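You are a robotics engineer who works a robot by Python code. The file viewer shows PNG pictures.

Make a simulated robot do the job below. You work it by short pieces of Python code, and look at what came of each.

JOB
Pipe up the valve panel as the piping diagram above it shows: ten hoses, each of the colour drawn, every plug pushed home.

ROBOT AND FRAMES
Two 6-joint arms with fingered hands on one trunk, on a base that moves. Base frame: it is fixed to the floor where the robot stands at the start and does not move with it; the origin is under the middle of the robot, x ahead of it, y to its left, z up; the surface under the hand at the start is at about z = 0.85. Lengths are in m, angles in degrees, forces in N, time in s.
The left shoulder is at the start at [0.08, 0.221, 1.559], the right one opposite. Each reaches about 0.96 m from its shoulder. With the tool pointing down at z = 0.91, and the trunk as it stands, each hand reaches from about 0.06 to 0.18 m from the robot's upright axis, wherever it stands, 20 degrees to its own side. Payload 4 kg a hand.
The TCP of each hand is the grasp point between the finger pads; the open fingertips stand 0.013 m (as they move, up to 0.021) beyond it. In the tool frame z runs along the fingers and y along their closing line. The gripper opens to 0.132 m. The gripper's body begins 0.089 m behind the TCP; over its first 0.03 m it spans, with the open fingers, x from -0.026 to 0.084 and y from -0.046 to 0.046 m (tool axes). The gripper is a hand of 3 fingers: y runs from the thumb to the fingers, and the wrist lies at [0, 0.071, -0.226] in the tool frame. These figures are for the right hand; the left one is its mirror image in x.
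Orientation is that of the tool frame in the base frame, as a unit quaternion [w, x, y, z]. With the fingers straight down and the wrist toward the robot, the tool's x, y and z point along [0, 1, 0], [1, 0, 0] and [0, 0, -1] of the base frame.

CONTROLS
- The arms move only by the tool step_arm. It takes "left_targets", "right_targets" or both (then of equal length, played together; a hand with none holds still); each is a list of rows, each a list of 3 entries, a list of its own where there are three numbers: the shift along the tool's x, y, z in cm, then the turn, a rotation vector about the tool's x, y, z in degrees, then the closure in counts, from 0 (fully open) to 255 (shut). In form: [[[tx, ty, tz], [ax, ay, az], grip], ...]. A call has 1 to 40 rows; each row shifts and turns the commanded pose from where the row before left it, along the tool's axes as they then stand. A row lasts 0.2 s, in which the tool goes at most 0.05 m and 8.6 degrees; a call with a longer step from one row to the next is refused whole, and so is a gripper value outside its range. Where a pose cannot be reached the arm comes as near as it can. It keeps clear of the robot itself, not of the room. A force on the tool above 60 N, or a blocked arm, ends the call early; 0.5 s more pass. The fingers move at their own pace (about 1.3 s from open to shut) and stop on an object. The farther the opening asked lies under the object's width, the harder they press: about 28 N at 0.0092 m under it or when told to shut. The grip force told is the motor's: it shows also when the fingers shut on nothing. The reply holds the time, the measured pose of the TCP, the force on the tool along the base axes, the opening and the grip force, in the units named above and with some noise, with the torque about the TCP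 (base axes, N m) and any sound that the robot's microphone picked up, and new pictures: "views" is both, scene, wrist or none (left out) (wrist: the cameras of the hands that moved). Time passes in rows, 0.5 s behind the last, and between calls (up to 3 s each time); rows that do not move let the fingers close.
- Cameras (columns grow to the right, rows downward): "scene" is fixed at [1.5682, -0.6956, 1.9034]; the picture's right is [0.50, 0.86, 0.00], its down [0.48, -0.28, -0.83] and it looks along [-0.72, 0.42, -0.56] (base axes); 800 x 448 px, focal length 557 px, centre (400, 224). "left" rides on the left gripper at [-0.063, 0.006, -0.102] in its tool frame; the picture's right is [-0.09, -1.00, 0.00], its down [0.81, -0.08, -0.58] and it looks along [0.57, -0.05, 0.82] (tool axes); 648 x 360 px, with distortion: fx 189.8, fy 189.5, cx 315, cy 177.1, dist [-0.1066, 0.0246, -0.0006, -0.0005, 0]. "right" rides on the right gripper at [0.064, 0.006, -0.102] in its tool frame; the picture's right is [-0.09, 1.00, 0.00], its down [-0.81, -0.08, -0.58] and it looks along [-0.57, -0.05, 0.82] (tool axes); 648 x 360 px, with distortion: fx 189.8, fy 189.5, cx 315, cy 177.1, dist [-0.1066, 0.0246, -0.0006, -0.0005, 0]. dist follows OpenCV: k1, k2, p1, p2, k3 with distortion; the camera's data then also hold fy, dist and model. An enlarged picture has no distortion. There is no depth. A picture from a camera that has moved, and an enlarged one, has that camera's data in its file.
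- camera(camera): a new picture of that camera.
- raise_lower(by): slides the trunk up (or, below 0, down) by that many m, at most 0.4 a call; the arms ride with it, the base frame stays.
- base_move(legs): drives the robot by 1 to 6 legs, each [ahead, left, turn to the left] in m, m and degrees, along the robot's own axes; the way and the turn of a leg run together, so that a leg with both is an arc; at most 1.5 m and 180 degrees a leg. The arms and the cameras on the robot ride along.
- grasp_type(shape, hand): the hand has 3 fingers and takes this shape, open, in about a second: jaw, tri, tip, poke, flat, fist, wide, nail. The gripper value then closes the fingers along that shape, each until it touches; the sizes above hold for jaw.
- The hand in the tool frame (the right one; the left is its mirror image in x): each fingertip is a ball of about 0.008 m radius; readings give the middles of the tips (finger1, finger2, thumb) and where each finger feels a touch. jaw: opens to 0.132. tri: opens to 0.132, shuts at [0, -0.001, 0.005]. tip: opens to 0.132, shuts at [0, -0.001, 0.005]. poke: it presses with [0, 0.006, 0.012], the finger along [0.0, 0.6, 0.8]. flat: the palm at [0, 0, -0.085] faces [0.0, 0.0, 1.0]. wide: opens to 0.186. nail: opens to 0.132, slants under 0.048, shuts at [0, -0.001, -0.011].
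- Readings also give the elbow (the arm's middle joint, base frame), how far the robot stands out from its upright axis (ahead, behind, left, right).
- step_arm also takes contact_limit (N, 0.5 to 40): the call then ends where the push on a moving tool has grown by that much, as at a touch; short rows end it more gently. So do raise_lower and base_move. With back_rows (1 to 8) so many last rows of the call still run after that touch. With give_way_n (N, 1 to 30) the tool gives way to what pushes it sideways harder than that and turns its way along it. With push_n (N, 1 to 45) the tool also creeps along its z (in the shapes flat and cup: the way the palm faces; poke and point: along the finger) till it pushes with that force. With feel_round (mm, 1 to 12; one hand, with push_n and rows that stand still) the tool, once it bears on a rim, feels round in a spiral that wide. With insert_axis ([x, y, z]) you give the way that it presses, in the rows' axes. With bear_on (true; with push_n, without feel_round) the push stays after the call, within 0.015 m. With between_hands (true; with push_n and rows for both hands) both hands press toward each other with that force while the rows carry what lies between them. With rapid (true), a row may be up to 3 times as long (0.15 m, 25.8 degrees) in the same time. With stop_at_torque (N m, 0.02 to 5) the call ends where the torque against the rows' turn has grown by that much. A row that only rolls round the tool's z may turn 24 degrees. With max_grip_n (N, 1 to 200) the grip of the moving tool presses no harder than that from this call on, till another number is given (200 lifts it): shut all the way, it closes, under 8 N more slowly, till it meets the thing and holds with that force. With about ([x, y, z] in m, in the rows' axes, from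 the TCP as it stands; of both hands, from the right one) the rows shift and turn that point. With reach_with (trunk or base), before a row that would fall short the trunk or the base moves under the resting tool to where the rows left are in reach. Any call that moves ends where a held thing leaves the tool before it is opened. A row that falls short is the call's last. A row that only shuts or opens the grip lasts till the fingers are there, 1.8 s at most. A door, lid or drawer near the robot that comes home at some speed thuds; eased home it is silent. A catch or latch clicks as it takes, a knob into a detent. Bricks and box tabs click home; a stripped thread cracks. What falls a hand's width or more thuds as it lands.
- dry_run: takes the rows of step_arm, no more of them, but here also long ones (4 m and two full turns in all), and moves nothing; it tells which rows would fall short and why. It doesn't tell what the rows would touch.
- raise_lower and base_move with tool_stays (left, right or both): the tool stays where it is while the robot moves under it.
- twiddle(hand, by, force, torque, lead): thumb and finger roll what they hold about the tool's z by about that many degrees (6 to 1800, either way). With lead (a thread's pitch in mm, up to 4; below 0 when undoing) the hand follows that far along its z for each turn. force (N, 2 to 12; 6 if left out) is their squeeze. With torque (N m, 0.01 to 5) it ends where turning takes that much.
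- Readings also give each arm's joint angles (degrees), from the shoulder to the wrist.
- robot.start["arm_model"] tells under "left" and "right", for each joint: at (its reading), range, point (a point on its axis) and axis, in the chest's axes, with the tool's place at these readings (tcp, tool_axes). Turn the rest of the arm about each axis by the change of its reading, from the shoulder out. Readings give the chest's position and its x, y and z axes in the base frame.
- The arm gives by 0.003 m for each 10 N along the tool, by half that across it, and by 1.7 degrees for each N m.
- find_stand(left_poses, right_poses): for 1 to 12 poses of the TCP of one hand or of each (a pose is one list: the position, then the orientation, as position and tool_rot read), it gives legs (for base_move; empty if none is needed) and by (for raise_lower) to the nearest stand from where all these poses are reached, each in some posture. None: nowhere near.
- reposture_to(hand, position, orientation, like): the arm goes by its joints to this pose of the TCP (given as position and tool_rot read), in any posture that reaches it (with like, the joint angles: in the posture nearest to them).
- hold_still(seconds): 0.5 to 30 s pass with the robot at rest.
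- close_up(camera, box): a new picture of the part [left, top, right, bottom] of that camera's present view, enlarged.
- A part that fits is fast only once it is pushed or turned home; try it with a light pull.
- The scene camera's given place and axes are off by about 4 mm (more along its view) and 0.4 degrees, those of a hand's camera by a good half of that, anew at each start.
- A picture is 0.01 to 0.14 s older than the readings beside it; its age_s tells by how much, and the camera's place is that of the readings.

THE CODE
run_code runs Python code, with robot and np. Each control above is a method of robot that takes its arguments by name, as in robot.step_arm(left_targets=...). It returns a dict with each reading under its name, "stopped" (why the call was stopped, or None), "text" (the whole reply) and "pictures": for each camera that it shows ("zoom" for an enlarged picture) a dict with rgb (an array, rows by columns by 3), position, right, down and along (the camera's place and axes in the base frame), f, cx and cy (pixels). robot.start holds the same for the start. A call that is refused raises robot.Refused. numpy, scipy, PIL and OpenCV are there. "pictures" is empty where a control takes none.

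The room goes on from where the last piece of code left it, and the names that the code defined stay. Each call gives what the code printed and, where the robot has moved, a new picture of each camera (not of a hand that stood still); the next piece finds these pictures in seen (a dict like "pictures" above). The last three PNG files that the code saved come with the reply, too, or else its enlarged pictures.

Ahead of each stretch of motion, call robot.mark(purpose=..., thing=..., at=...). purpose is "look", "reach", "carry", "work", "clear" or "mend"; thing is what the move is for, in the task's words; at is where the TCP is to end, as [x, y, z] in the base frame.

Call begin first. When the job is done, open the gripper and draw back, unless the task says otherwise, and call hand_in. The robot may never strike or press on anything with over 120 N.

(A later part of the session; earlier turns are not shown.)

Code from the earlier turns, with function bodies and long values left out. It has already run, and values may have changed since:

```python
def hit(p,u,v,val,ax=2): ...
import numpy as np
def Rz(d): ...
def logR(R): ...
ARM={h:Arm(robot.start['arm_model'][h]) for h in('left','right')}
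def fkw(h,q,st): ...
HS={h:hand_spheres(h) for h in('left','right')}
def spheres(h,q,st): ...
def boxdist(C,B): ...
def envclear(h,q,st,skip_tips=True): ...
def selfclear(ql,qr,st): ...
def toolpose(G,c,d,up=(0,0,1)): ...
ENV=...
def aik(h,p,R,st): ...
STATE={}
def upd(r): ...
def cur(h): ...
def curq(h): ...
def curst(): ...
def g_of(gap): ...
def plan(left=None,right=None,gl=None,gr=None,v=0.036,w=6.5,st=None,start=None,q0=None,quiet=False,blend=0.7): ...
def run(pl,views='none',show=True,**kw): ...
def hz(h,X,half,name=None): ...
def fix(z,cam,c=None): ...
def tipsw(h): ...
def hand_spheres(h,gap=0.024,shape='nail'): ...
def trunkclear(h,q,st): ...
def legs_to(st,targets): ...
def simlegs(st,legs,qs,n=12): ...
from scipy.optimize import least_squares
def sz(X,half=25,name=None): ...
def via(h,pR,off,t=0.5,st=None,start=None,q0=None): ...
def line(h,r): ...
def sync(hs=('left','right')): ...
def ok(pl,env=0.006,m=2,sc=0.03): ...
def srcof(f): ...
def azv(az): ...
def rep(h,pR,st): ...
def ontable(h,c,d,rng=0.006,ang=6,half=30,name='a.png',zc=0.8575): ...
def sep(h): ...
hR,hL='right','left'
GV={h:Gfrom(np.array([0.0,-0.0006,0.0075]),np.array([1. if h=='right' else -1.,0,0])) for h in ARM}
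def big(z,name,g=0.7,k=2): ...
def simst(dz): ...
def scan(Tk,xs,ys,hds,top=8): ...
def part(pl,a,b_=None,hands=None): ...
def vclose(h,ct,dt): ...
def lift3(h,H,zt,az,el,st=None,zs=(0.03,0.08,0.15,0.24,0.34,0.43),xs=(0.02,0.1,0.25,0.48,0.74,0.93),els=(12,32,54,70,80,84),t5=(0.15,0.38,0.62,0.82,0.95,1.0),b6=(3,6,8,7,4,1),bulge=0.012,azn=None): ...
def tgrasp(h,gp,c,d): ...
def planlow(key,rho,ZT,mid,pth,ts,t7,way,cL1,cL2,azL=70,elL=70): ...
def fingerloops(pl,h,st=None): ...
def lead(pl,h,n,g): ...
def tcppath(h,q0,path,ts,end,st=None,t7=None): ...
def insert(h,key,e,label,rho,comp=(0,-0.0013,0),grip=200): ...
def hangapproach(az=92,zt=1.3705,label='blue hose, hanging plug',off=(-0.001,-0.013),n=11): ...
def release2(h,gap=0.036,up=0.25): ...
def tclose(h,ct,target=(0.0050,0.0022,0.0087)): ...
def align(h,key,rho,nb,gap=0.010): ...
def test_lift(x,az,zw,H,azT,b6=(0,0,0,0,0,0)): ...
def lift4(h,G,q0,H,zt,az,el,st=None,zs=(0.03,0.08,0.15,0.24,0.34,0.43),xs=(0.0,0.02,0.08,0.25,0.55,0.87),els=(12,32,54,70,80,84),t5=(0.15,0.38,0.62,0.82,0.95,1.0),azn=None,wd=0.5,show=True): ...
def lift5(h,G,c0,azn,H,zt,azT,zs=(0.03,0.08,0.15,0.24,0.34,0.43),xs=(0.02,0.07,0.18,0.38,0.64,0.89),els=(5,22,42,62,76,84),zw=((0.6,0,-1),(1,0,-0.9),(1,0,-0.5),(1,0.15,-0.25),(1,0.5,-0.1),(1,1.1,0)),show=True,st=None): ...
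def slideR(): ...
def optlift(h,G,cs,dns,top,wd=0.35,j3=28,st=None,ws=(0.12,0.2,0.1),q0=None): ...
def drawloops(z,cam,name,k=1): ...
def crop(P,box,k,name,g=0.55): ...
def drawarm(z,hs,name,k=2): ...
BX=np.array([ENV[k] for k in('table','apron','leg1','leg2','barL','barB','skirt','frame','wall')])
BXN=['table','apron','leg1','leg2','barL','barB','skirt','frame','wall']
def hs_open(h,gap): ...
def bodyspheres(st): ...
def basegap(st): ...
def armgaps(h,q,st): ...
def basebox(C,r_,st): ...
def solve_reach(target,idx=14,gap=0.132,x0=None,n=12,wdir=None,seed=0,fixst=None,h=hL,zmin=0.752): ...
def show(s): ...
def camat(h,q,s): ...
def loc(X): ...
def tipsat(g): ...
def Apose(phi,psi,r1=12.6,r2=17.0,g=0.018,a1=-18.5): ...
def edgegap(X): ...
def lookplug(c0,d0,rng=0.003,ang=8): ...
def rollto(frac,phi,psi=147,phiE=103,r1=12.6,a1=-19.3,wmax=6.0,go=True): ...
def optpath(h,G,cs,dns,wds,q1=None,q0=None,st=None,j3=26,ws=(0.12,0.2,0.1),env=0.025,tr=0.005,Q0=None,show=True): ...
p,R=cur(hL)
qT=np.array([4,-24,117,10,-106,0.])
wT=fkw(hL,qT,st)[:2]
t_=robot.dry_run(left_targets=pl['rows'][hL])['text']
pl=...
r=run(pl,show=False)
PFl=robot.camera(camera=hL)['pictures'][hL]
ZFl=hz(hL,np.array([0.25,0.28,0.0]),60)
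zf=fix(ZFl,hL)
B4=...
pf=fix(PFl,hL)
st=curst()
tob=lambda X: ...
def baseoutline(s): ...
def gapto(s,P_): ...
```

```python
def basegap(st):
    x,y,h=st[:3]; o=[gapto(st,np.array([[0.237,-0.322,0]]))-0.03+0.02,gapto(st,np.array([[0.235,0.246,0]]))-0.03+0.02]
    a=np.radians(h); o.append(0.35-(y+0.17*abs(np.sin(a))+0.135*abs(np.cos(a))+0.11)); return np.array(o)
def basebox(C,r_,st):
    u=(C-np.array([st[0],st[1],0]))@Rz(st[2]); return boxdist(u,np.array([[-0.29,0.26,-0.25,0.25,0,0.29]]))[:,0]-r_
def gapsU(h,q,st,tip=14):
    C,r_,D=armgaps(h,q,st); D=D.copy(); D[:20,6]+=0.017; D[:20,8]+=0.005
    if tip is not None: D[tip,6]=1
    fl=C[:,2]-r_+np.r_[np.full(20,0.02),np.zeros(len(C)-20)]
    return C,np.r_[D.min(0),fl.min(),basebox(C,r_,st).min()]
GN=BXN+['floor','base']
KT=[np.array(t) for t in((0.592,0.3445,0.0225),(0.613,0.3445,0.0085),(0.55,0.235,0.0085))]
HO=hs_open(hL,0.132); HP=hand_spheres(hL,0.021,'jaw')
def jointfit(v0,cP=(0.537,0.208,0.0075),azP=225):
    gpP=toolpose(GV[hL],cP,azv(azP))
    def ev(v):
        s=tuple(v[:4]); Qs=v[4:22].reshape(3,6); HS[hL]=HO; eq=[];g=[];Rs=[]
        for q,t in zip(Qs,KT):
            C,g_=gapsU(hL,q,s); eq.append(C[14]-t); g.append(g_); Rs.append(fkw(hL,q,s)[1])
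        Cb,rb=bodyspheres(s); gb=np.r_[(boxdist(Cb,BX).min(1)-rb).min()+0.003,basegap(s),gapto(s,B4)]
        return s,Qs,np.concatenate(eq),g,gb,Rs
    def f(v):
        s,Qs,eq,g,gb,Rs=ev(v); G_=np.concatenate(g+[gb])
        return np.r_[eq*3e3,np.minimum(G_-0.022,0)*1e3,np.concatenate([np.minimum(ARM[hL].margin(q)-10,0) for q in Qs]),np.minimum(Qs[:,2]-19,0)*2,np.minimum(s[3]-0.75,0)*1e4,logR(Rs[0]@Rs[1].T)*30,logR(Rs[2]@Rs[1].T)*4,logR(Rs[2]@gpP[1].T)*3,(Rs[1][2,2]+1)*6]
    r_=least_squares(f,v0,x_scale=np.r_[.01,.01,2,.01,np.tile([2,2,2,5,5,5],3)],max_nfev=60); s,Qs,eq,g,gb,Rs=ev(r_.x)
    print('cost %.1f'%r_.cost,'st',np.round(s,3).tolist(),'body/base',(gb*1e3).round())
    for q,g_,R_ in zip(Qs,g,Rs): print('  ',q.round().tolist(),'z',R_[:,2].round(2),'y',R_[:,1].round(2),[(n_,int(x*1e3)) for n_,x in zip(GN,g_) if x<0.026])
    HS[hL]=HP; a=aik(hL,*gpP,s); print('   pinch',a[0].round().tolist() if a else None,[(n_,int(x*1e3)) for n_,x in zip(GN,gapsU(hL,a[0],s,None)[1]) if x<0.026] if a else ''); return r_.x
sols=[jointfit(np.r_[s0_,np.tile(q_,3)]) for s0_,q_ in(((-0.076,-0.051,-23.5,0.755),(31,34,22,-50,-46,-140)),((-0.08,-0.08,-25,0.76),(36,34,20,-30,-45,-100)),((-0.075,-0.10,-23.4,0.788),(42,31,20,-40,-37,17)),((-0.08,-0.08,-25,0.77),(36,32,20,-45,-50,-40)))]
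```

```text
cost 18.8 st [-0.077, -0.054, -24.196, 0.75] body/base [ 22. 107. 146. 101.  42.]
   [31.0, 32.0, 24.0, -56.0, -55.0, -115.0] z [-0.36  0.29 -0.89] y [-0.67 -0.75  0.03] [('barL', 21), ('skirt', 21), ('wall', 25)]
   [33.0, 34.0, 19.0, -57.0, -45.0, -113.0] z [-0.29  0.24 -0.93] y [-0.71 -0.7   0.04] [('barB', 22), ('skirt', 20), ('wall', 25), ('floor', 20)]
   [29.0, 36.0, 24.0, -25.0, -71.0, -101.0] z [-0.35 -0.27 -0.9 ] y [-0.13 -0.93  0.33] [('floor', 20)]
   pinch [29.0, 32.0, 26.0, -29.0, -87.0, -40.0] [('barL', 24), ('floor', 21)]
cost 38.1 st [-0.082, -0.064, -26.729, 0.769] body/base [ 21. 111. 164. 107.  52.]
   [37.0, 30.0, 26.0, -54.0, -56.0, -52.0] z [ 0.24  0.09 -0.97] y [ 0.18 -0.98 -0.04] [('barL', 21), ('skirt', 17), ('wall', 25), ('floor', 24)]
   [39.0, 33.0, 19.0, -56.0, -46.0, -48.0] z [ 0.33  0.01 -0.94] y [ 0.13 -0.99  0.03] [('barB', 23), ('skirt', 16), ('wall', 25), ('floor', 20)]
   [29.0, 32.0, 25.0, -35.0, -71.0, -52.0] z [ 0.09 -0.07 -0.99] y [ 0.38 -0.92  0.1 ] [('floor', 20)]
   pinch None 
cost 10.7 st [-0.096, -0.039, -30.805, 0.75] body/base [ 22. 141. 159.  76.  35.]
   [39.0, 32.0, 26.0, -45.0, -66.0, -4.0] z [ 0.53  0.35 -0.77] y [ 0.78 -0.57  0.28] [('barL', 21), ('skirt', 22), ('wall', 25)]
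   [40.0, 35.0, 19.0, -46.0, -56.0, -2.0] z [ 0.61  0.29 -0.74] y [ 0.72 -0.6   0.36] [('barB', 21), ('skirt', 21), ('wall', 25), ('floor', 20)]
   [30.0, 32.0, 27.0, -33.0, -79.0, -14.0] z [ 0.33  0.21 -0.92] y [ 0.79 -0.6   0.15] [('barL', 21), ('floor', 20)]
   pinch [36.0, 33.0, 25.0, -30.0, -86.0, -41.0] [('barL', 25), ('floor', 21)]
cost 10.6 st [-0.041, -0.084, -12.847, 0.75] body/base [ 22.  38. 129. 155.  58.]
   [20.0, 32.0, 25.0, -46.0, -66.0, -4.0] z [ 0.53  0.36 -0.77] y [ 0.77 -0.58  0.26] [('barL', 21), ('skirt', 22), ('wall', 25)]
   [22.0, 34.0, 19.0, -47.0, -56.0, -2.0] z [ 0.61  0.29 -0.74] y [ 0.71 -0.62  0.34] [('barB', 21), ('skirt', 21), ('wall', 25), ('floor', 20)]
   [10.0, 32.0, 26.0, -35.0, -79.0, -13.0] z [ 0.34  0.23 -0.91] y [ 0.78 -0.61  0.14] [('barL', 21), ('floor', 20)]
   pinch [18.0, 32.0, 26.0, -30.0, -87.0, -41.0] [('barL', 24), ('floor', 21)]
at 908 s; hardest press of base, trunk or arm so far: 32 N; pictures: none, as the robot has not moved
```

```python
ENV.pop('loops',None); HS[hL]=hs_open(hL,0.06); HS[hR]=hand_spheres(hR,0.036,'jaw'); st=curst(); sLow=(*st[:3],0.751)
SH=np.array([0.081,0.113]); hd=-21.0; FS=(*(SH-(Rz(hd)@np.array([0.074,0.221,0]))[:2]),hd,0.751); print(np.round(FS,3),basegap(FS),gapto(FS,B4))
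def showq(h,q,s):
    q=np.array(q,float); p_,R_,P_,_=fkw(h,q,s); C,r_=spheres(h,q,s); print(q.tolist(),'tcp',p_.round(2),'z',R_[:,2].round(2),'elbow',P_[2].round(2),'wrist',P_[4].round(2),rep(h,(p_,R_),s)[-40:],'max x %.3f'%(C[:,0]+r_).max(),'base %.3f'%basebox(C,r_,s).min())
qA=np.array([-36,-8,133,-15,-60,-5.]); qB=np.array([18,41,58,-25,-55,-5.])
showq(hL,qA,sLow); showq(hL,qA,st); showq(hL,qB,sLow); showq(hL,qB,FS); showq(hR,curq(hR),sLow); showq(hR,curq(hR),FS); print(selfclear(qA,curq(hR),sLow))
for t in np.linspace(0,1,9): showq(hL,(qA+(qB-qA)*t).round(),sLow)
```

```text
[ -0.067  -0.067 -21.      0.751] [0.0855 0.1454 0.1198] 0.050175003027372087
[-36.0, -8.0, 133.0, -15.0, -60.0, -5.0] tcp [ 0.16 -0.31  0.53] z [ 0.6  -0.76  0.25] elbow [-0.18  0.1   0.37] wrist [ 0.   -0.14  0.54] , -60, -5] m14/J2 env 0.035 leg1 tr 0.05 max x 0.190 base 0.025
[-36.0, -8.0, 133.0, -15.0, -60.0, -5.0] tcp [ 0.16 -0.31  1.33] z [ 0.6  -0.76  0.25] elbow [-0.18  0.1   1.17] wrist [ 0.   -0.14  1.34] , -60, -5] m14/J2 env 0.200 wall tr 0.05 max x 0.190 base 0.824
[18.0, 41.0, 58.0, -25.0, -55.0, -5.0] tcp [0.67 0.14 0.42] z [ 0.99  0.06 -0.11] elbow [0.11 0.09 0.49] wrist [0.45 0.09 0.51] , -55, -5] m56/J2 env 0.025 barL tr 0.32 max x 0.684 base 0.164
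[18.0, 41.0, 58.0, -25.0, -55.0, -5.0] tcp [0.92 0.11 0.42] z [ 0.99  0.01 -0.11] elbow [0.36 0.1  0.49] wrist [0.7  0.08 0.51]  -55, -5] m56/J2 env 0.041 table tr 0.32 max x 0.939 base 0.164
[28.4, -7.7, 129.0, -20.0, -95.2, -50.3] tcp [ 0.   -0.66  0.34] z [ 0.67 -0.42 -0.61] elbow [-0.31 -0.32  0.37] wrist [-0.1  -0.54  0.52]  -95, -50] m17/J2 env 0.315 leg1 tr 0.05 max x 0.035 base 0.024
[28.4, -7.7, 129.0, -20.0, -95.2, -50.3] tcp [ 0.22 -0.65  0.34] z [ 0.65 -0.46 -0.61] elbow [-0.08 -0.29  0.37] wrist [ 0.12 -0.53  0.52]  -95, -50] m17/J2 env 0.150 leg1 tr 0.05 max x 0.247 base 0.024
0.23312630019139696
[-36.0, -8.0, 133.0, -15.0, -60.0, -5.0] tcp [ 0.16 -0.31  0.53] z [ 0.6  -0.76  0.25] elbow [-0.18  0.1   0.37] wrist [ 0.   -0.14  0.54] , -60, -5] m14/J2 env 0.035 leg1 tr 0.05 max x 0.190 base 0.025
[-29.0, -2.0, 124.0, -16.0, -59.0, -5.0] tcp [ 0.24 -0.3   0.51] z [ 0.69 -0.69  0.22] elbow [-0.15  0.07  0.38] wrist [ 0.06 -0.15  0.52]  -59, -5] m22/J2 env -0.006 leg1 tr 0.06 max x 0.270 base 0.025
[-22.0, 4.0, 114.0, -18.0, -59.0, -5.0] tcp [ 0.33 -0.27  0.48] z [ 0.79 -0.6   0.15] elbow [-0.12  0.05  0.38] wrist [ 0.13 -0.15  0.51] , -59, -5] m32/J2 env 0.013 barL tr 0.09 max x 0.352 base 0.030
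[-16.0, 10.0, 105.0, -19.0, -58.0, -5.0] tcp [ 0.4  -0.24  0.46] z [ 0.85 -0.51  0.12] elbow [-0.08  0.03  0.39] wrist [ 0.19 -0.15  0.5 ] , -58, -5] m41/J2 env 0.012 barL tr 0.12 max x 0.423 base 0.038
[-9.0, 16.0, 96.0, -20.0, -58.0, -5.0] tcp [ 0.47 -0.19  0.44] z [ 0.91 -0.4   0.07] elbow [-0.04  0.03  0.4 ] wrist [ 0.25 -0.12  0.49] , -58, -5] m50/J2 env 0.031 barL tr 0.16 max x 0.494 base 0.051
[-2.0, 23.0, 86.0, -21.0, -57.0, -5.0] tcp [ 0.55 -0.12  0.44] z [ 0.96 -0.29  0.03] elbow [0.   0.03 0.42] wrist [ 0.32 -0.08  0.5 ] , -57, -5] m58/J4 env 0.019 barL tr 0.21 max x 0.563 base 0.071
[4.0, 29.0, 77.0, -22.0, -56.0, -5.0] tcp [ 0.6  -0.05  0.43] z [ 0.98 -0.19 -0.  ] elbow [0.04 0.04 0.44] wrist [ 0.37 -0.04  0.5 ] , -56, -5] m58/J4 env 0.016 barL tr 0.25 max x 0.613 base 0.095
[11.0, 35.0, 67.0, -24.0, -56.0, -5.0] tcp [0.64 0.04 0.42] z [ 1.   -0.06 -0.07] elbow [0.08 0.06 0.47] wrist [0.42 0.02 0.5 ] , -56, -5] m58/J4 env 0.009 barL tr 0.29 max x 0.654 base 0.127
[18.0, 41.0, 58.0, -25.0, -55.0, -5.0] tcp [0.67 0.14 0.42] z [ 0.99  0.06 -0.11] elbow [0.11 0.09 0.49] wrist [0.45 0.09 0.51] , -55, -5] m56/J2 env 0.025 barL tr 0.32 max x 0.684 base 0.164
at 908 s; hardest press of base, trunk or arm so far: 32 N; pictures: none, as the robot has not moved
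```

```python
def clr(h,q,s,m=0.035,mb=0.022):
    C,r_=spheres(h,q,s); D=(boxdist(C,BX).min(1)-r_); B=basebox(C,r_,s)
    return np.r_[np.minimum(D-m,0)*2e3,np.minimum(B-mb,0)*2e3,np.minimum(ARM[h].margin(q)-9,0)*3,min(trunkclear(h,q,s)-0.01,0)*1e3]
WJ=np.r_[0.3,0.3,0.2,0.12,0.15,0.08]
qK1=sols[2][4:10].copy(); qK1[0]+=sols[2][2]-hd; print(qK1)
sm=[tuple(np.array(sLow)+(np.array(FS)-np.array(sLow))*t) for t in(0.25,0.5,0.75,1)]
def fpath(v):
    V=v.reshape(-1,6); o=[]
    Vd=np.vstack([V,(V[1:]+V[:-1])/2])
    for q in Vd: o.append(clr(hL,q,sLow))
    for s in sm: o.append(clr(hL,V[-1],s))
    C,r_=spheres(hL,V[0],sLow); o.append(np.maximum(C[:,0]+r_-0.145,0)*2e3)
    o+=[(np.diff(V,axis=0)*WJ*2).ravel(),(V[0]-curq(hL))*WJ*0.7,(V[-1]-qK1)*WJ*0.9]
    return np.concatenate(o)
V0=np.array([qA+(qB-qA)*t for t in np.linspace(0,1,6)]); V0[0]=[-22,-8,137,-5,-98,-5]
s_=least_squares(fpath,V0.ravel(),max_nfev=40); VIN=s_.x.reshape(-1,6); print(s_.cost)
for q in VIN: showq(hL,q.round(),sLow)
showq(hL,VIN[-1].round(),FS)
```

```text
[ 29.0974  32.2782  25.5647 -44.6717 -65.9629  -4.0745]
301.7398050031262
[-17.0, -4.0, 138.0, 22.0, -93.0, -37.0] tcp [ 0.13 -0.28  0.49] z [ 0.24 -0.97 -0.1 ] elbow [-0.16  0.09  0.37] wrist [ 0.07 -0.07  0.58] , -93, -37] m9/J2 env 0.084 leg1 tr 0.06 max x 0.146 base 0.024
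[-10.0, 5.0, 127.0, -4.0, -80.0, -11.0] tcp [ 0.34 -0.18  0.52] z [ 0.85 -0.53  0.02] elbow [-0.11  0.06  0.38] wrist [ 0.14 -0.07  0.58]  -80, -11] m20/J2 env 0.068 barL tr 0.10 max x 0.358 base 0.031
[-7.0, 14.0, 111.0, -17.0, -71.0, -6.0] tcp [ 0.45 -0.14  0.51] z [ 0.94 -0.34  0.07] elbow [-0.05  0.04  0.4 ] wrist [ 0.22 -0.09  0.56] , -71, -6] m35/J2 env 0.079 barL tr 0.16 max x 0.465 base 0.046
[-4.0, 23.0, 97.0, -23.0, -65.0, -5.0] tcp [ 0.52 -0.13  0.52] z [ 0.96 -0.26  0.1 ] elbow [0.   0.02 0.42] wrist [ 0.29 -0.09  0.56] , -65, -5] m49/J2 env 0.060 barL tr 0.21 max x 0.543 base 0.071
[-0.0, 32.0, 84.0, -27.0, -62.0, -5.0] tcp [ 0.59 -0.09  0.53] z [ 0.98 -0.19  0.08] elbow [0.05 0.02 0.45] wrist [ 0.36 -0.08  0.57] , -62, -5] m52/J4 env 0.038 barL tr 0.26 max x 0.611 base 0.111
[4.0, 41.0, 73.0, -29.0, -61.0, -5.0] tcp [ 0.65 -0.04  0.55] z [ 0.99 -0.11  0.07] elbow [0.1  0.03 0.49] wrist [ 0.42 -0.05  0.6 ] , -61, -5] m53/J4 env 0.055 barL tr 0.31 max x 0.666 base 0.163
[4.0, 41.0, 73.0, -29.0, -61.0, -5.0] tcp [ 0.89 -0.07  0.55] z [ 0.98 -0.17  0.07] elbow [0.35 0.03 0.49] wrist [ 0.66 -0.07  0.6 ]  -61, -5] m53/J4 env 0.041 table tr 0.31 max x 0.912 base 0.163
at 908 s; hardest press of base, trunk or arm so far: 32 N; pictures: none, as the robot has not moved
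```

```python
st=curst(); qA=VIN[0].round(); wA=fkw(hL,qA,st)[:2]
pl=plan(left=[(*wA,'j')],gl=g_of(0.06),v=0.047,w=8.4); ok(pl); assert robot.dry_run(left_targets=pl['rows'][hL])['text'].startswith('every row')
robot.mark(purpose='mend',thing='yellow hose on the floor under the table: reach it',at=[0.54,0.3,0.03])
r=run(pl,show=False); line(hL,r); sync(); print(curq(hL).round())
C,r_=spheres(hL,curq(hL),curst()); assert (C[:,0]+r_).max()<0.16
r=upd(robot.raise_lower(by=-0.4)); line(hL,r); assert not r['stopped']
r=upd(robot.raise_lower(by=max(-0.4,0.751-curst()[3]))); line(hL,r); sync(); print(np.round(curst(),3),curq(hL).round(),curq(hR).round()); print([l for l in r['text'].split('\n') if 'stands out' in l or 'travel' in l])
```

```text
left 13 rows {'margin': (8.8, 0, 'J4'), 'env': (0.065, 4, 29, 'panel'), 'trunk': 0.014, 'jump': 3} end [-17.  -4. 138.  22. -93. -37.]
arm-arm (0.266, 12)
left t 911.9 F [-0.3, 0.0, -0.5] M [0.03, -0.01, 0.03] gap 0.0584 grip 0.0 tips [[-0.0122, 0.0373, 0.0046], [0.0119, 0.0369, 0.0047], [0.0002, -0.0387, 0.0045]] touch None  []
[-17.  -5. 139.  22. -93. -36.]
left t 917.4 F [0.0, 0.1, -0.5] M [-0.02, 0.04, -0.01] gap 0.0584 grip 0.1 tips [[-0.0122, 0.0373, 0.0046], [0.0119, 0.0369, 0.0047], [0.0002, -0.0387, 0.0045]] touch None  []
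left t 923.0 F [0.7, -0.8, 0.2] M [0.01, -0.01, 0.01] gap 0.0584 grip 0.0 tips [[-0.0122, 0.0373, 0.0046], [0.0119, 0.0369, 0.0047], [0.0002, -0.0387, 0.0045]] touch None  []
[ -0.312  -0.093 -17.806   0.749] [-17.  -5. 139.  22. -93. -36.] [ 28.  -8. 129. -20. -95. -50.]
['trunk travel left (down, up): [-0.002, 0.838]', 'stands out: [0.507, 0.29, 0.31, 0.483]']
at 923 s; hardest press of base, trunk or arm so far: 32 N; pictures: scene, right, left
```

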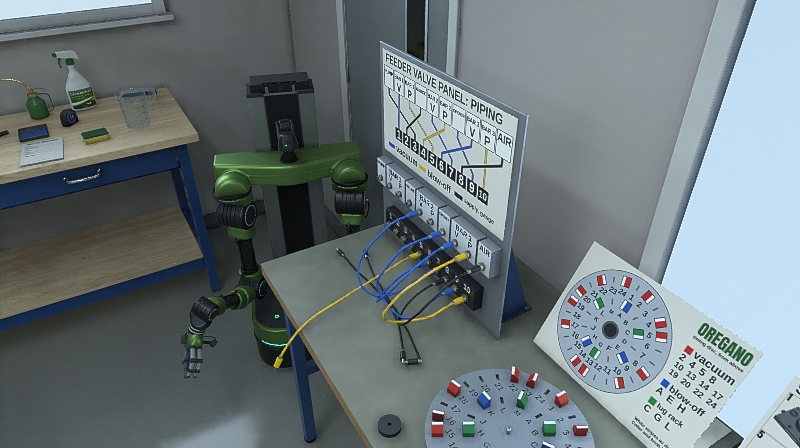

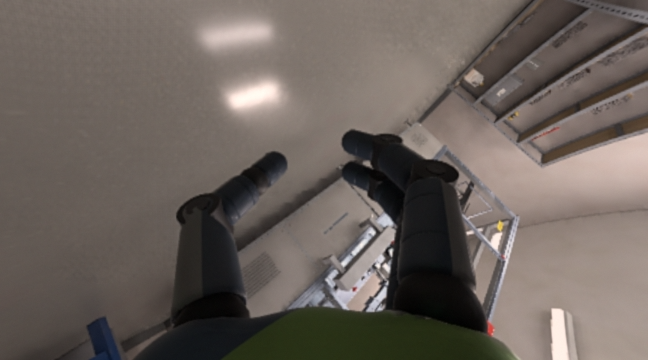

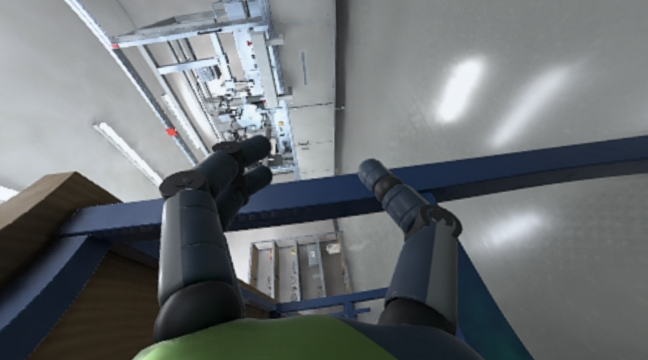

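```python
st=curst(); W=[(*fkw(hL,q,st)[:2],'j') for q in VIN[1:]]
pl=plan(left=W,gl=g_of(0.06),v=0.045,w=8.3,blend=1.2); ok(pl,env=0.025); assert robot.dry_run(left_targets=pl['rows'][hL])['text'].startswith('every row')
r=run(pl,show=False); line(hL,r); sync(); st=curst(); print(curq(hL).round())
legs=legs_to(st,[(FS[0]-0.05,FS[1]-0.003,FS[2])]); print(legs); simlegs(st,legs,{hL:curq(hL),hR:curq(hR)})
r=upd(robot.base_move(legs=legs)); print(r['stopped']); line(hL,r); sync(); st=curst(); print(np.round(st,3),fkw(hL,curq(hL),st)[2][1])
z=sz((0.1,0.1,0.86),45); drawarm(z,(hL,),'b.png',k=1)
```

```text
left 16 rows {'margin': (9.1, 0, 'J2'), 'env': (0.036, 3, 17, 'barL'), 'trunk': 0.059, 'jump': 7} end [  4.  41.  73. -29. -61.  -5.]
arm-arm (0.276, 0)
left t 927.4 F [-0.2, -0.2, 0.0] M [0.02, 0.0, -0.03] gap 0.0584 grip 0.1 tips [[-0.0122, 0.0373, 0.0046], [0.0119, 0.0369, 0.0047], [0.0002, -0.0387, 0.0045]] touch None  []
[  4.  40.  75. -29. -62.  -5.]
[[0.1738, 0.0848, -3.19]]
end [ -0.117  -0.07  -20.996] {'left': (0.029, 0, 8, 37, 'barL'), 'right': (0.182, 0, 11, 29, 'leg1'), 'base': (0.113, 0, 11, 'leg1')}
None
left t 929.2 F [0.0, -0.3, -0.3] M [0.03, -0.01, 0.02] gap 0.0584 grip 0.1 tips [[-0.0122, 0.0373, 0.0046], [0.0119, 0.0369, 0.0047], [0.0002, -0.0387, 0.0045]] touch None  []
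[ -0.124  -0.067 -20.757   0.749] [0.0295 0.1106 0.7494]
at 929 s; hardest press of base, trunk or arm so far: 32 N; pictures: scene, right, left, b.png
```

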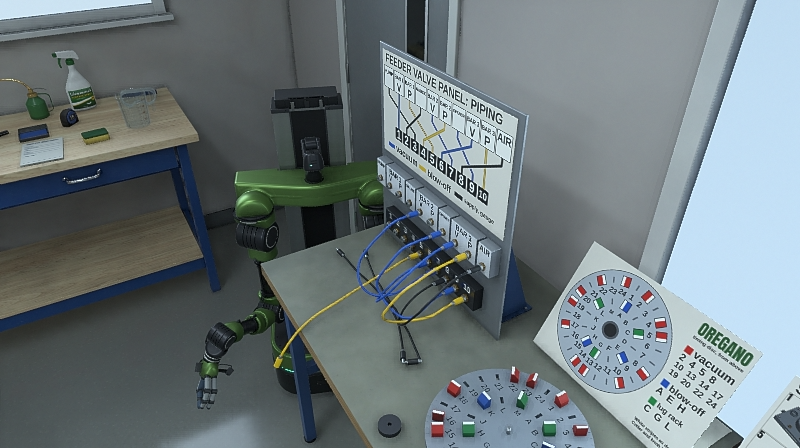

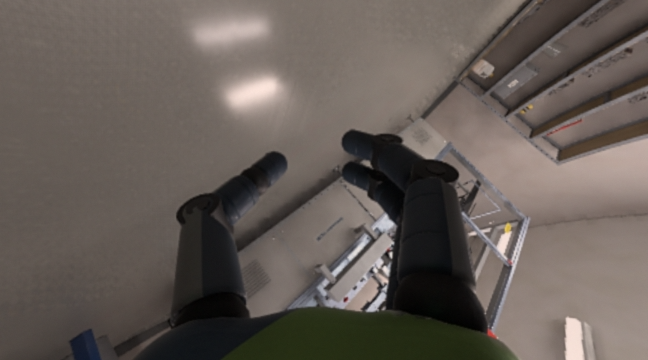

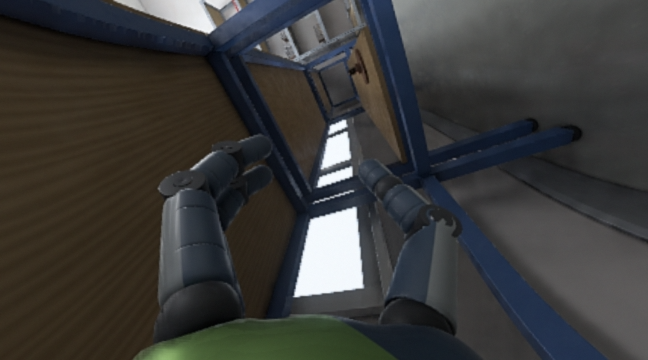

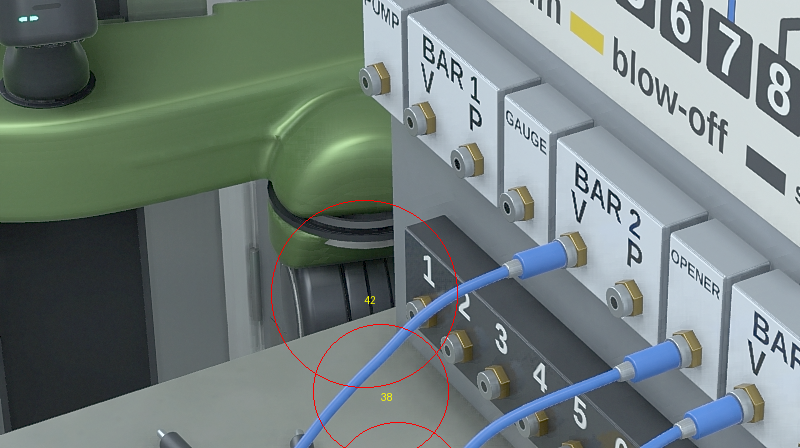

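```python
sh=fkw(hL,curq(hL),st)[2][1]; dxy=np.r_[SH-sh[:2],0]; leg=(Rz(st[2]).T@dxy)[:2]
r=upd(robot.base_move(legs=[[round(float(leg[0]),4),round(float(leg[1]),4),0]])); print(r['stopped']); line(hL,r); sync(); st=curst(); print(np.round(st,3),fkw(hL,curq(hL),st)[2][1],curq(hL).round())
def thumbq(target,qref,gap=0.132,m=0.024,wq=0.12,idx=14,Rref=None,wR=0):
    HS[hL]=hs_open(hL,gap); s=curst()
    def f(q):
        C,g=gapsU(hL,q,s,idx); o=[(C[idx]-target)*3e3,np.minimum(g-m,0)*1e3,np.minimum(ARM[hL].margin(q)-10,0),[min(q[2]-19,0)*2],(q-qref)*wq*np.r_[0,0,0,1,1,1]]
        if Rref is not None: o.append(logR(fkw(hL,q,s)[1]@Rref.T)*wR)
        return np.concatenate(o)
    q=least_squares(f,qref).x; C,g=gapsU(hL,q,s,idx); R_=fkw(hL,q,s)[1]
    print(np.round(C[idx],4),q.round().tolist(),'z',R_[:,2].round(2),'y',R_[:,1].round(2),[(n_,int(x*1e3)) for n_,x in zip(GN,g) if x<0.028]); return q
qK1=thumbq(KT[0],qK1); qPre=thumbq(KT[0]+[0,-0.012,0.03],qK1,Rref=fkw(hL,qK1,st)[1],wR=40); qK3=thumbq(KT[1],qK1); qK4=thumbq(KT[2],qK1+[-9,0,1,12,-13,-10])
```

```text
None
left t 930.4 F [0.0, 0.4, -1.2] M [0.0, 0.0, 0.0] gap 0.0584 grip 0.2 tips [[-0.0122, 0.0373, 0.0046], [0.0119, 0.0369, 0.0047], [0.0002, -0.0387, 0.0045]] touch None  []
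[ -0.073  -0.065 -20.854   0.75 ] [0.0801 0.1126 0.7501] [  4.  40.  75. -29. -62.  -5.]
[0.592  0.3444 0.0225] [28.0, 33.0, 23.0, -46.0, -64.0, 3.0] z [ 0.56  0.39 -0.73] y [ 0.79 -0.53  0.32] [('barL', 23), ('skirt', 23), ('wall', 25)]
[0.5921 0.3325 0.0525] [26.0, 33.0, 29.0, -44.0, -74.0, 1.0] z [ 0.5   0.44 -0.74] y [ 0.83 -0.5   0.26] [('barL', 23)]
[0.613  0.3444 0.0089] [29.0, 33.0, 20.0, -46.0, -55.0, 12.0] z [ 0.67  0.39 -0.63] y [ 0.73 -0.47  0.49] [('leg2', 25), ('barL', 23), ('barB', 23), ('skirt', 23), ('wall', 25), ('floor', 20)]
[0.55   0.235  0.0088] [19.0, 34.0, 23.0, -34.0, -77.0, -7.0] z [ 0.37  0.26 -0.89] y [ 0.82 -0.55  0.18] [('floor', 20)]
at 930 s; hardest press of base, trunk or arm so far: 32 N; pictures: scene, right, left
```

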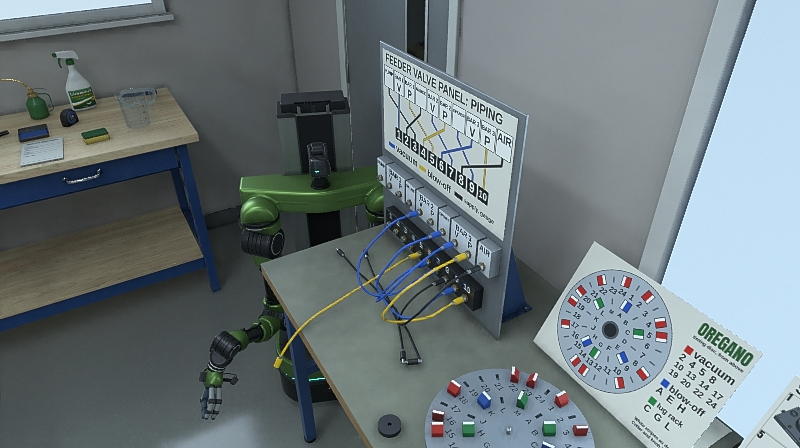

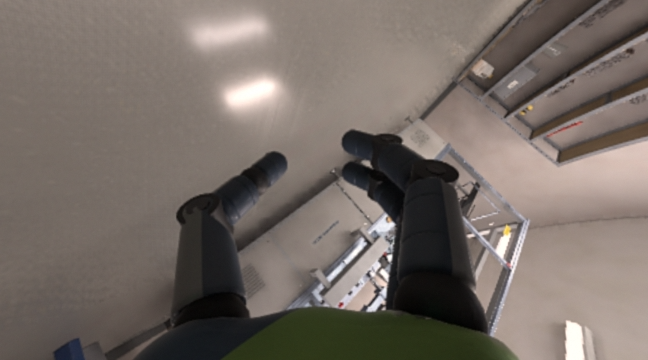

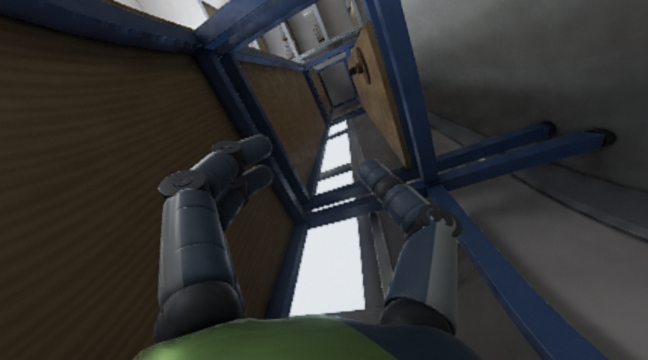

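```python
def moderr(h=hL):
    p,R=cur(h); p_,R_,P_,_=fkw(h,curq(h),curst()); e=np.array(STATE[h+'_elbow']); print('model err mm',((p-p_)*1e3).round(1),'deg',np.degrees(logR(R@R_.T)).round(2),'elbow',e,((e-P_[2])*1e3).round(1),'q',curq(h)); return p-p_
moderr(); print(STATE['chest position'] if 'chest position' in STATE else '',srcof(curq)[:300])
HS[hL]=hs_open(hL,0.132); q0=curq(hL)
def joinq(q0,q1,n,s,m=0.03,h=hL,V0=None):
    def f(v):
        V=np.vstack([q0,v.reshape(-1,6),q1]); Vd=np.vstack([V[1:-1],(V[1:]+V[:-1])/2])
        return np.concatenate([np.minimum(gapsU(h,q,s,None)[1]-m,0)*2e3 for q in Vd]+[np.minimum(ARM[h].margin(q)-9,0)*3 for q in V[1:-1]]+[(np.diff(V,axis=0)*WJ*2).ravel()])
    V0=np.array([q0+(q1-q0)*t for t in np.arange(1,n+1)/(n+1)]) if V0 is None else V0
    V=least_squares(f,V0.ravel(),max_nfev=40).x.reshape(-1,6)
    for q in V: g=gapsU(h,q,s,None)[1]; print(q.round().tolist(),fkw(h,q,s)[0].round(2),GN[g.argmin()],round(g.min(),3))
    return V
VD=joinq(q0,qPre,5,st)
```

```text
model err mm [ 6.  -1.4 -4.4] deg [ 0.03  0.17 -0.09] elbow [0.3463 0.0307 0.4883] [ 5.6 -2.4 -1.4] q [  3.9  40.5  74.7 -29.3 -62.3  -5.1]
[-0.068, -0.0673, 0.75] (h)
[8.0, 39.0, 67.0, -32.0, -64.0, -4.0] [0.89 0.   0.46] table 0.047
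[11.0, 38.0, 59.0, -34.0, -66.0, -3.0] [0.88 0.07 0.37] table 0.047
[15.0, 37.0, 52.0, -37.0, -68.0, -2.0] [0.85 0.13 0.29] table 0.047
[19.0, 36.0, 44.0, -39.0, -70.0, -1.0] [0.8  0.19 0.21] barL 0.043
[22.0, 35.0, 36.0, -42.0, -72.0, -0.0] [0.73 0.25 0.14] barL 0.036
at 930 s; hardest press of base, trunk or arm so far: 32 N; pictures: none, as the robot has not moved
```

```python
curst0=curst; OFF=np.zeros(3)
def curst():
    s=curst0(); return (s[0]+OFF[0],s[1]+OFF[1],s[2],s[3]+OFF[2])
def recal(h=hL):
    global OFF; OFF=OFF+moderr(h); return curst()
st=recal()
qK1=thumbq(KT[0],qK1); qPre=thumbq(KT[0]+[0,-0.012,0.03],qK1,Rref=fkw(hL,qK1,st)[1],wR=40)
VD=joinq(curq(hL),qPre,5,st)
pl=plan(left=[(*fkw(hL,q,st)[:2],'j') for q in VD],gl=0,v=0.042,w=8,blend=1.2); ok(pl,env=0.025); assert robot.dry_run(left_targets=pl['rows'][hL])['text'].startswith('every row')
r=run(pl,show=False); line(hL,r); sync(); print(VD[-1].round(1)); st=recal()
Pl=robot.camera(camera=hL)['pictures'][hL]; big(Pl,'c.png',0.55,2)
```

```text
model err mm [ 6.  -1.4 -4.4] deg [ 0.03  0.17 -0.09] elbow [0.3463 0.0307 0.4883] [ 5.6 -2.4 -1.4] q [  3.9  40.5  74.7 -29.3 -62.3  -5.1]
[0.592  0.3445 0.0225] [28.0, 33.0, 24.0, -46.0, -67.0, 4.0] z [ 0.55  0.43 -0.72] y [ 0.8  -0.52  0.3 ] [('barL', 23), ('skirt', 23), ('wall', 25)]
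[0.592  0.3325 0.0525] [25.0, 33.0, 29.0, -45.0, -76.0, 2.0] z [ 0.49  0.47 -0.74] y [ 0.84 -0.49  0.24] [('barL', 23)]
[7.0, 39.0, 67.0, -32.0, -65.0, -4.0] [ 0.89 -0.    0.46] table 0.045
[11.0, 38.0, 60.0, -35.0, -67.0, -3.0] [0.88 0.07 0.37] table 0.045
[15.0, 37.0, 52.0, -37.0, -69.0, -2.0] [0.85 0.13 0.28] table 0.045
[18.0, 36.0, 44.0, -40.0, -72.0, -0.0] [0.8  0.19 0.2 ] barL 0.043
[22.0, 34.0, 37.0, -42.0, -74.0, 1.0] [0.73 0.25 0.14] barL 0.036
left 16 rows {'margin': (34.8, 15, 'J2'), 'env': (0.036, 15, 37, 'barL'), 'trunk': 0.296, 'jump': 3} end [ 22.  34.  37. -42. -74.   1.]
arm-arm (0.302, 15)
left t 934.1 F [0.2, 0.6, -0.2] M [0.03, -0.05, -0.02] gap 0.1312 grip 0.2 tips [[-0.0116, 0.0736, 0.0047], [0.012, 0.0741, 0.0049], [-0.0002, -0.0747, 0.0046]] touch None  []
[ 21.9  34.4  36.8 -42.4 -73.9   0.7]
model err mm [-1.8  0.2  1.2] deg [ 0.05  0.15 -0.01] elbow [0.3322 0.1153 0.4627] [ 1.5 -0.7  3.7] q [ 21.9  34.7  35.9 -42.7 -73.5   1.3]
at 934 s; hardest press of base, trunk or arm so far: 32 N; pictures: scene, left, c.png
```

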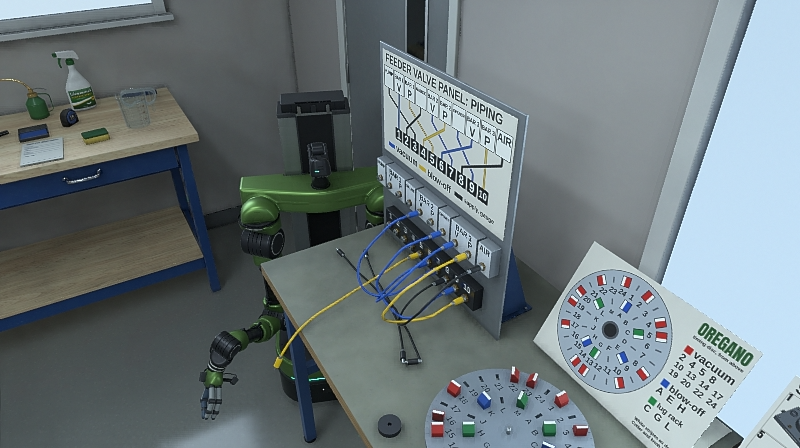

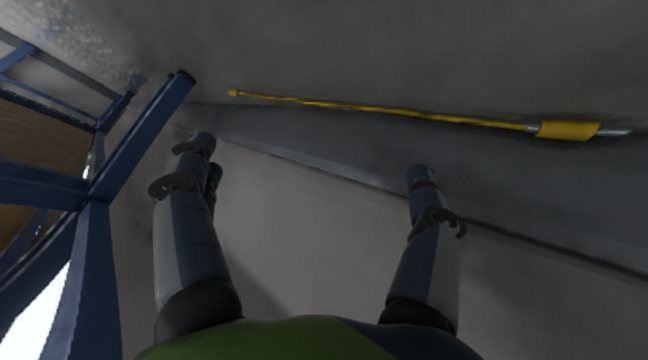

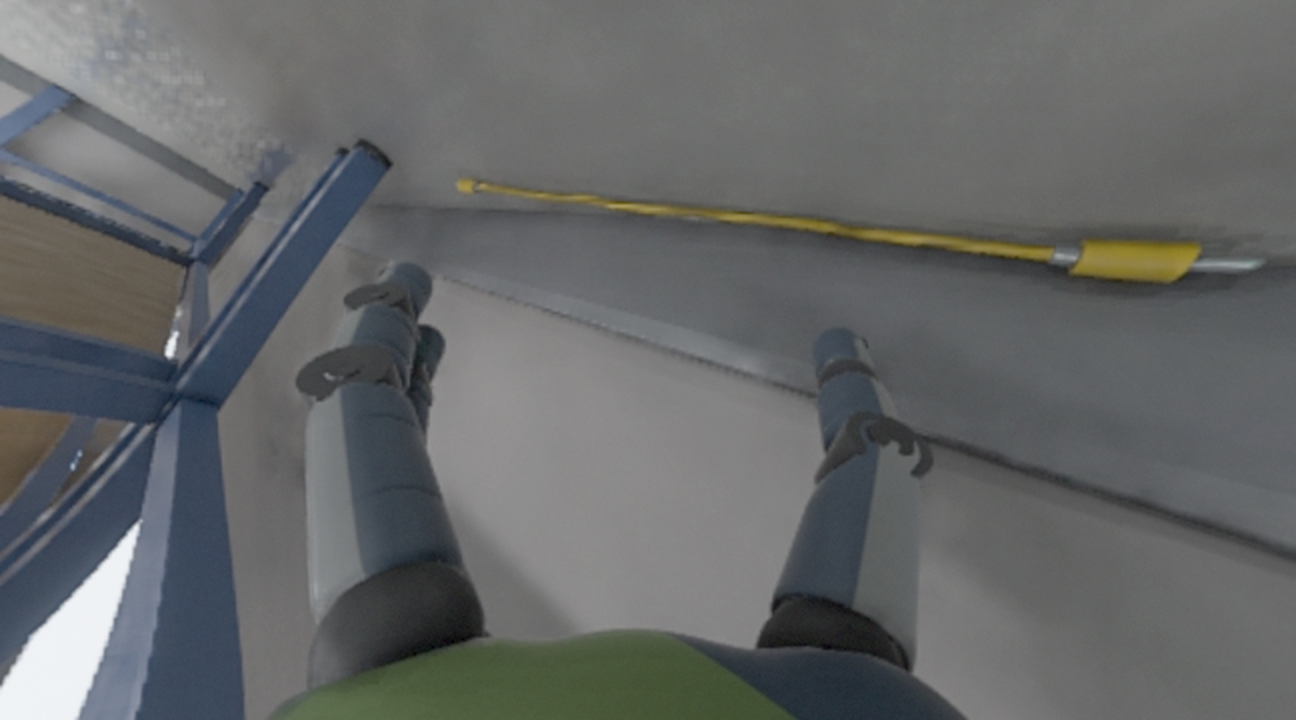

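```python
cy,dy=ontable(hL,(0.592,0.3414,0.0075),azv(181),half=45,zc=0.0075,name='a.png')
zr=hz(hL,np.array([0.60,0.345,0.01]),60); big(zr,'b.png',0.55,2); zq=fix(zr,hL); print(tipsw(hL))
```

```text
plug [0.597  0.3437 0.0075] [-0.9996  0.0268  0.    ] 0.66 | free z [0.5963 0.3462 0.0054] 0.71
[[0.7881 0.203  0.1547]
 [0.7931 0.2203 0.1699]
 [0.6807 0.2915 0.1022]]
at 934 s; hardest press of base, trunk or arm so far: 32 N; pictures: a.png, b.png
```

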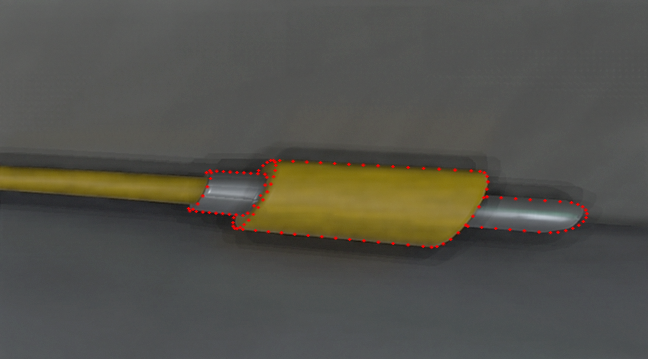

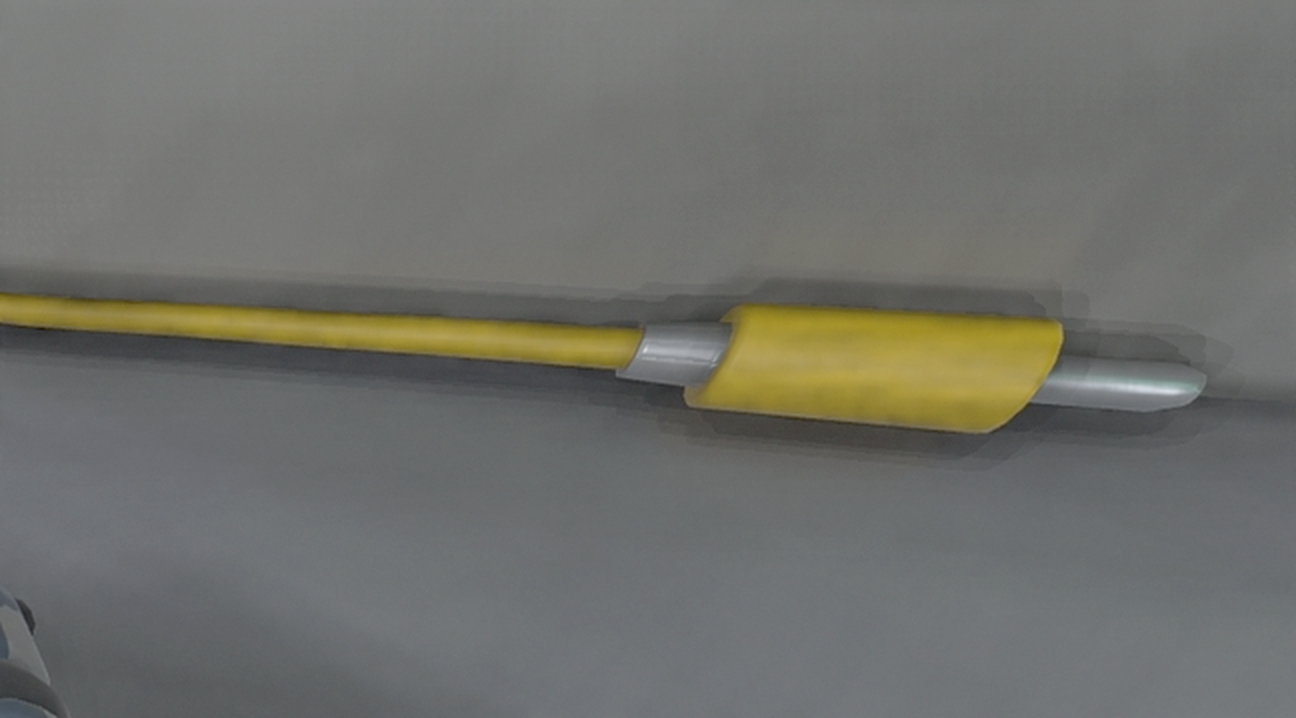

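```python
print('skirting foot',hit(zq,1250/2,398/2,0,2).round(4)); st=curst()
qK1=thumbq(np.array([0.597,0.343,0.0232]),qK1); R1=fkw(hL,qK1,st)[1]; TH=np.array([0,-0.075,0.0042])
def thumbpose(X,R): return (np.array(X)-R@TH,R,'l')
HS[hL]=hs_open(hL,0.132); qPre=thumbq(np.array([0.60,0.338,0.045]),qK1,Rref=R1,wR=40); qm=(curq(hL)+qPre)/2
pl=plan(left=[(*fkw(hL,qm,st)[:2],'j'),(*fkw(hL,qPre,st)[:2],'j')],gl=0,v=0.02,w=4,blend=1.2); print([(GN[g.argmin()],int(g.min()*1e3)) for g in (gapsU(hL,q,st)[1] for q in pl['QQ'][hL])])
r=run(pl,show=False); line(hL,r); sync(); st=recal()
cy,dy=ontable(hL,cy,dy,half=40,zc=0.0075,name='a.png'); zr=hz(hL,np.array([0.60,0.345,0.02]),60); big(zr,'b.png',0.55,2); zq=fix(zr,hL); print(tipsw(hL)[2])
```

```text
skirting foot [0.5623 0.3543 0.    ]
[0.597  0.343  0.0232] [28.0, 33.0, 24.0, -46.0, -65.0, 4.0] z [ 0.56  0.41 -0.72] y [ 0.79 -0.52  0.32] [('barL', 23), ('skirt', 25), ('wall', 27)]
[0.6   0.338 0.045] [27.0, 33.0, 28.0, -45.0, -72.0, 2.0] z [ 0.53  0.44 -0.72] y [ 0.81 -0.51  0.28] [('barL', 23)]
left 8 rows {'margin': (25.9, 7, 'J2'), 'env': (0.015, 7, 15, 'skirt'), 'trunk': 0.292, 'jump': 1} end [ 26.  33.  28. -45. -72.   2.]
arm-arm (0.302, 7)
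[('barL', 37), ('barL', 35), ('barL', 32), ('barL', 30), ('barL', 27), ('barL', 25), ('barL', 24), ('barL', 23)]
left t 936.2 F [0.2, -0.3, 0.8] M [0.0, 0.04, -0.02] gap 0.1312 grip 0.2 tips [[-0.0116, 0.0736, 0.0047], [0.012, 0.0741, 0.0049], [-0.0002, -0.0747, 0.0046]] touch None  []
model err mm [0.4 0.8 0.5] deg [-0.05  0.11 -0.03] elbow [0.3217 0.1318 0.4531] [ 3.5 -2.3  0.8] q [ 26.3  32.8  27.7 -45.  -71.3   2.4]
plug [0.5967 0.3427 0.0075] [-0.9996  0.0271  0.    ] 0.68 | free z [0.5969 0.347  0.0047] 0.77
[0.6009 0.336  0.0425]
at 936 s; hardest press of base, trunk or arm so far: 32 N; pictures: scene, left, a.png, b.png
```

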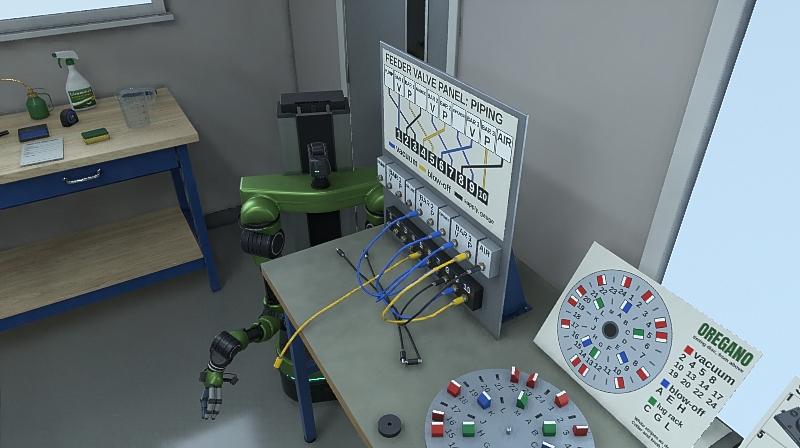

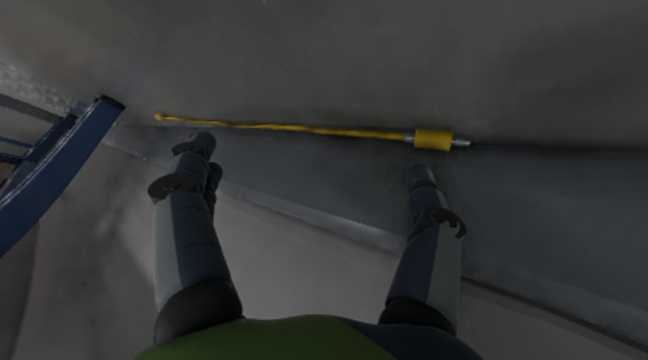

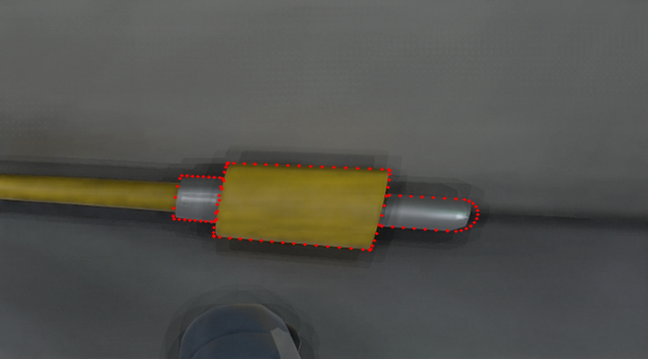

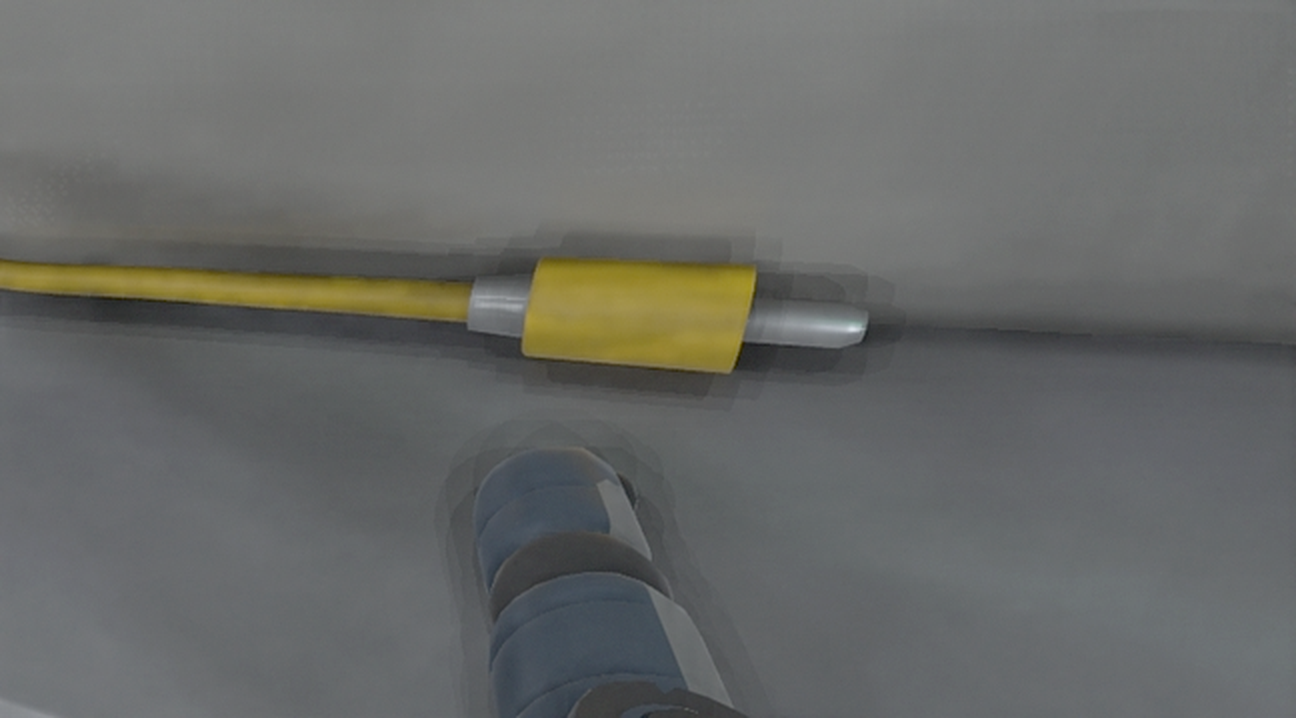

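```python
print('skirting foot',hit(zq,1000/2,330/2,0,2).round(4))
pl=plan(left=[thumbpose((0.5975,0.343,0.032),R1),thumbpose((0.597,0.3435,0.019),R1)],gl=0,v=0.004,w=2,quiet=True); print(pl['n'],pl['rep'])
robot.mark(purpose='mend',thing='yellow hose on the floor: roll its plug away from the skirting',at=pl['end'][hL][0].tolist())
r=run(pl,contact_limit=2.0,show=False); line(hL,r); sync((hL,)); p,R=cur(hL); print(tipsw(hL)[2],p+R@np.array(STATE['left_touch'][2]) if STATE['left_touch'] and STATE['left_touch'][2] else None,curq(hL))
zr=hz(hL,np.array([0.60,0.345,0.02]),50); big(zr,'b.png',0.55,2)
```

```text
skirting foot [0.5555 0.3538 0.    ]
9 {'left': {'margin': (-999, 8, 'reach'), 'env': (0.008, 3, 37, 'barL'), 'trunk': 0.279, 'jump': 3}}
left t 938.6 F [-0.5, 0.9, 0.0] M [0.03, 0.03, -0.01] gap 0.1312 grip 0.2 tips [[-0.0116, 0.0736, 0.0047], [0.012, 0.0741, 0.0049], [-0.0002, -0.0747, 0.0046]] touch [None, None, [-0.0048, -0.0821, 0.0104]] stopped in row 9 (left hand): the force on the tool changed by as much []
[0.5968 0.3444 0.0231] [0.593  0.3473 0.0138] [ 27.8  34.6  20.4 -46.8 -64.2   5.3]
at 939 s; hardest press of base, trunk or arm so far: 32 N; pictures: scene, left, b.png
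```

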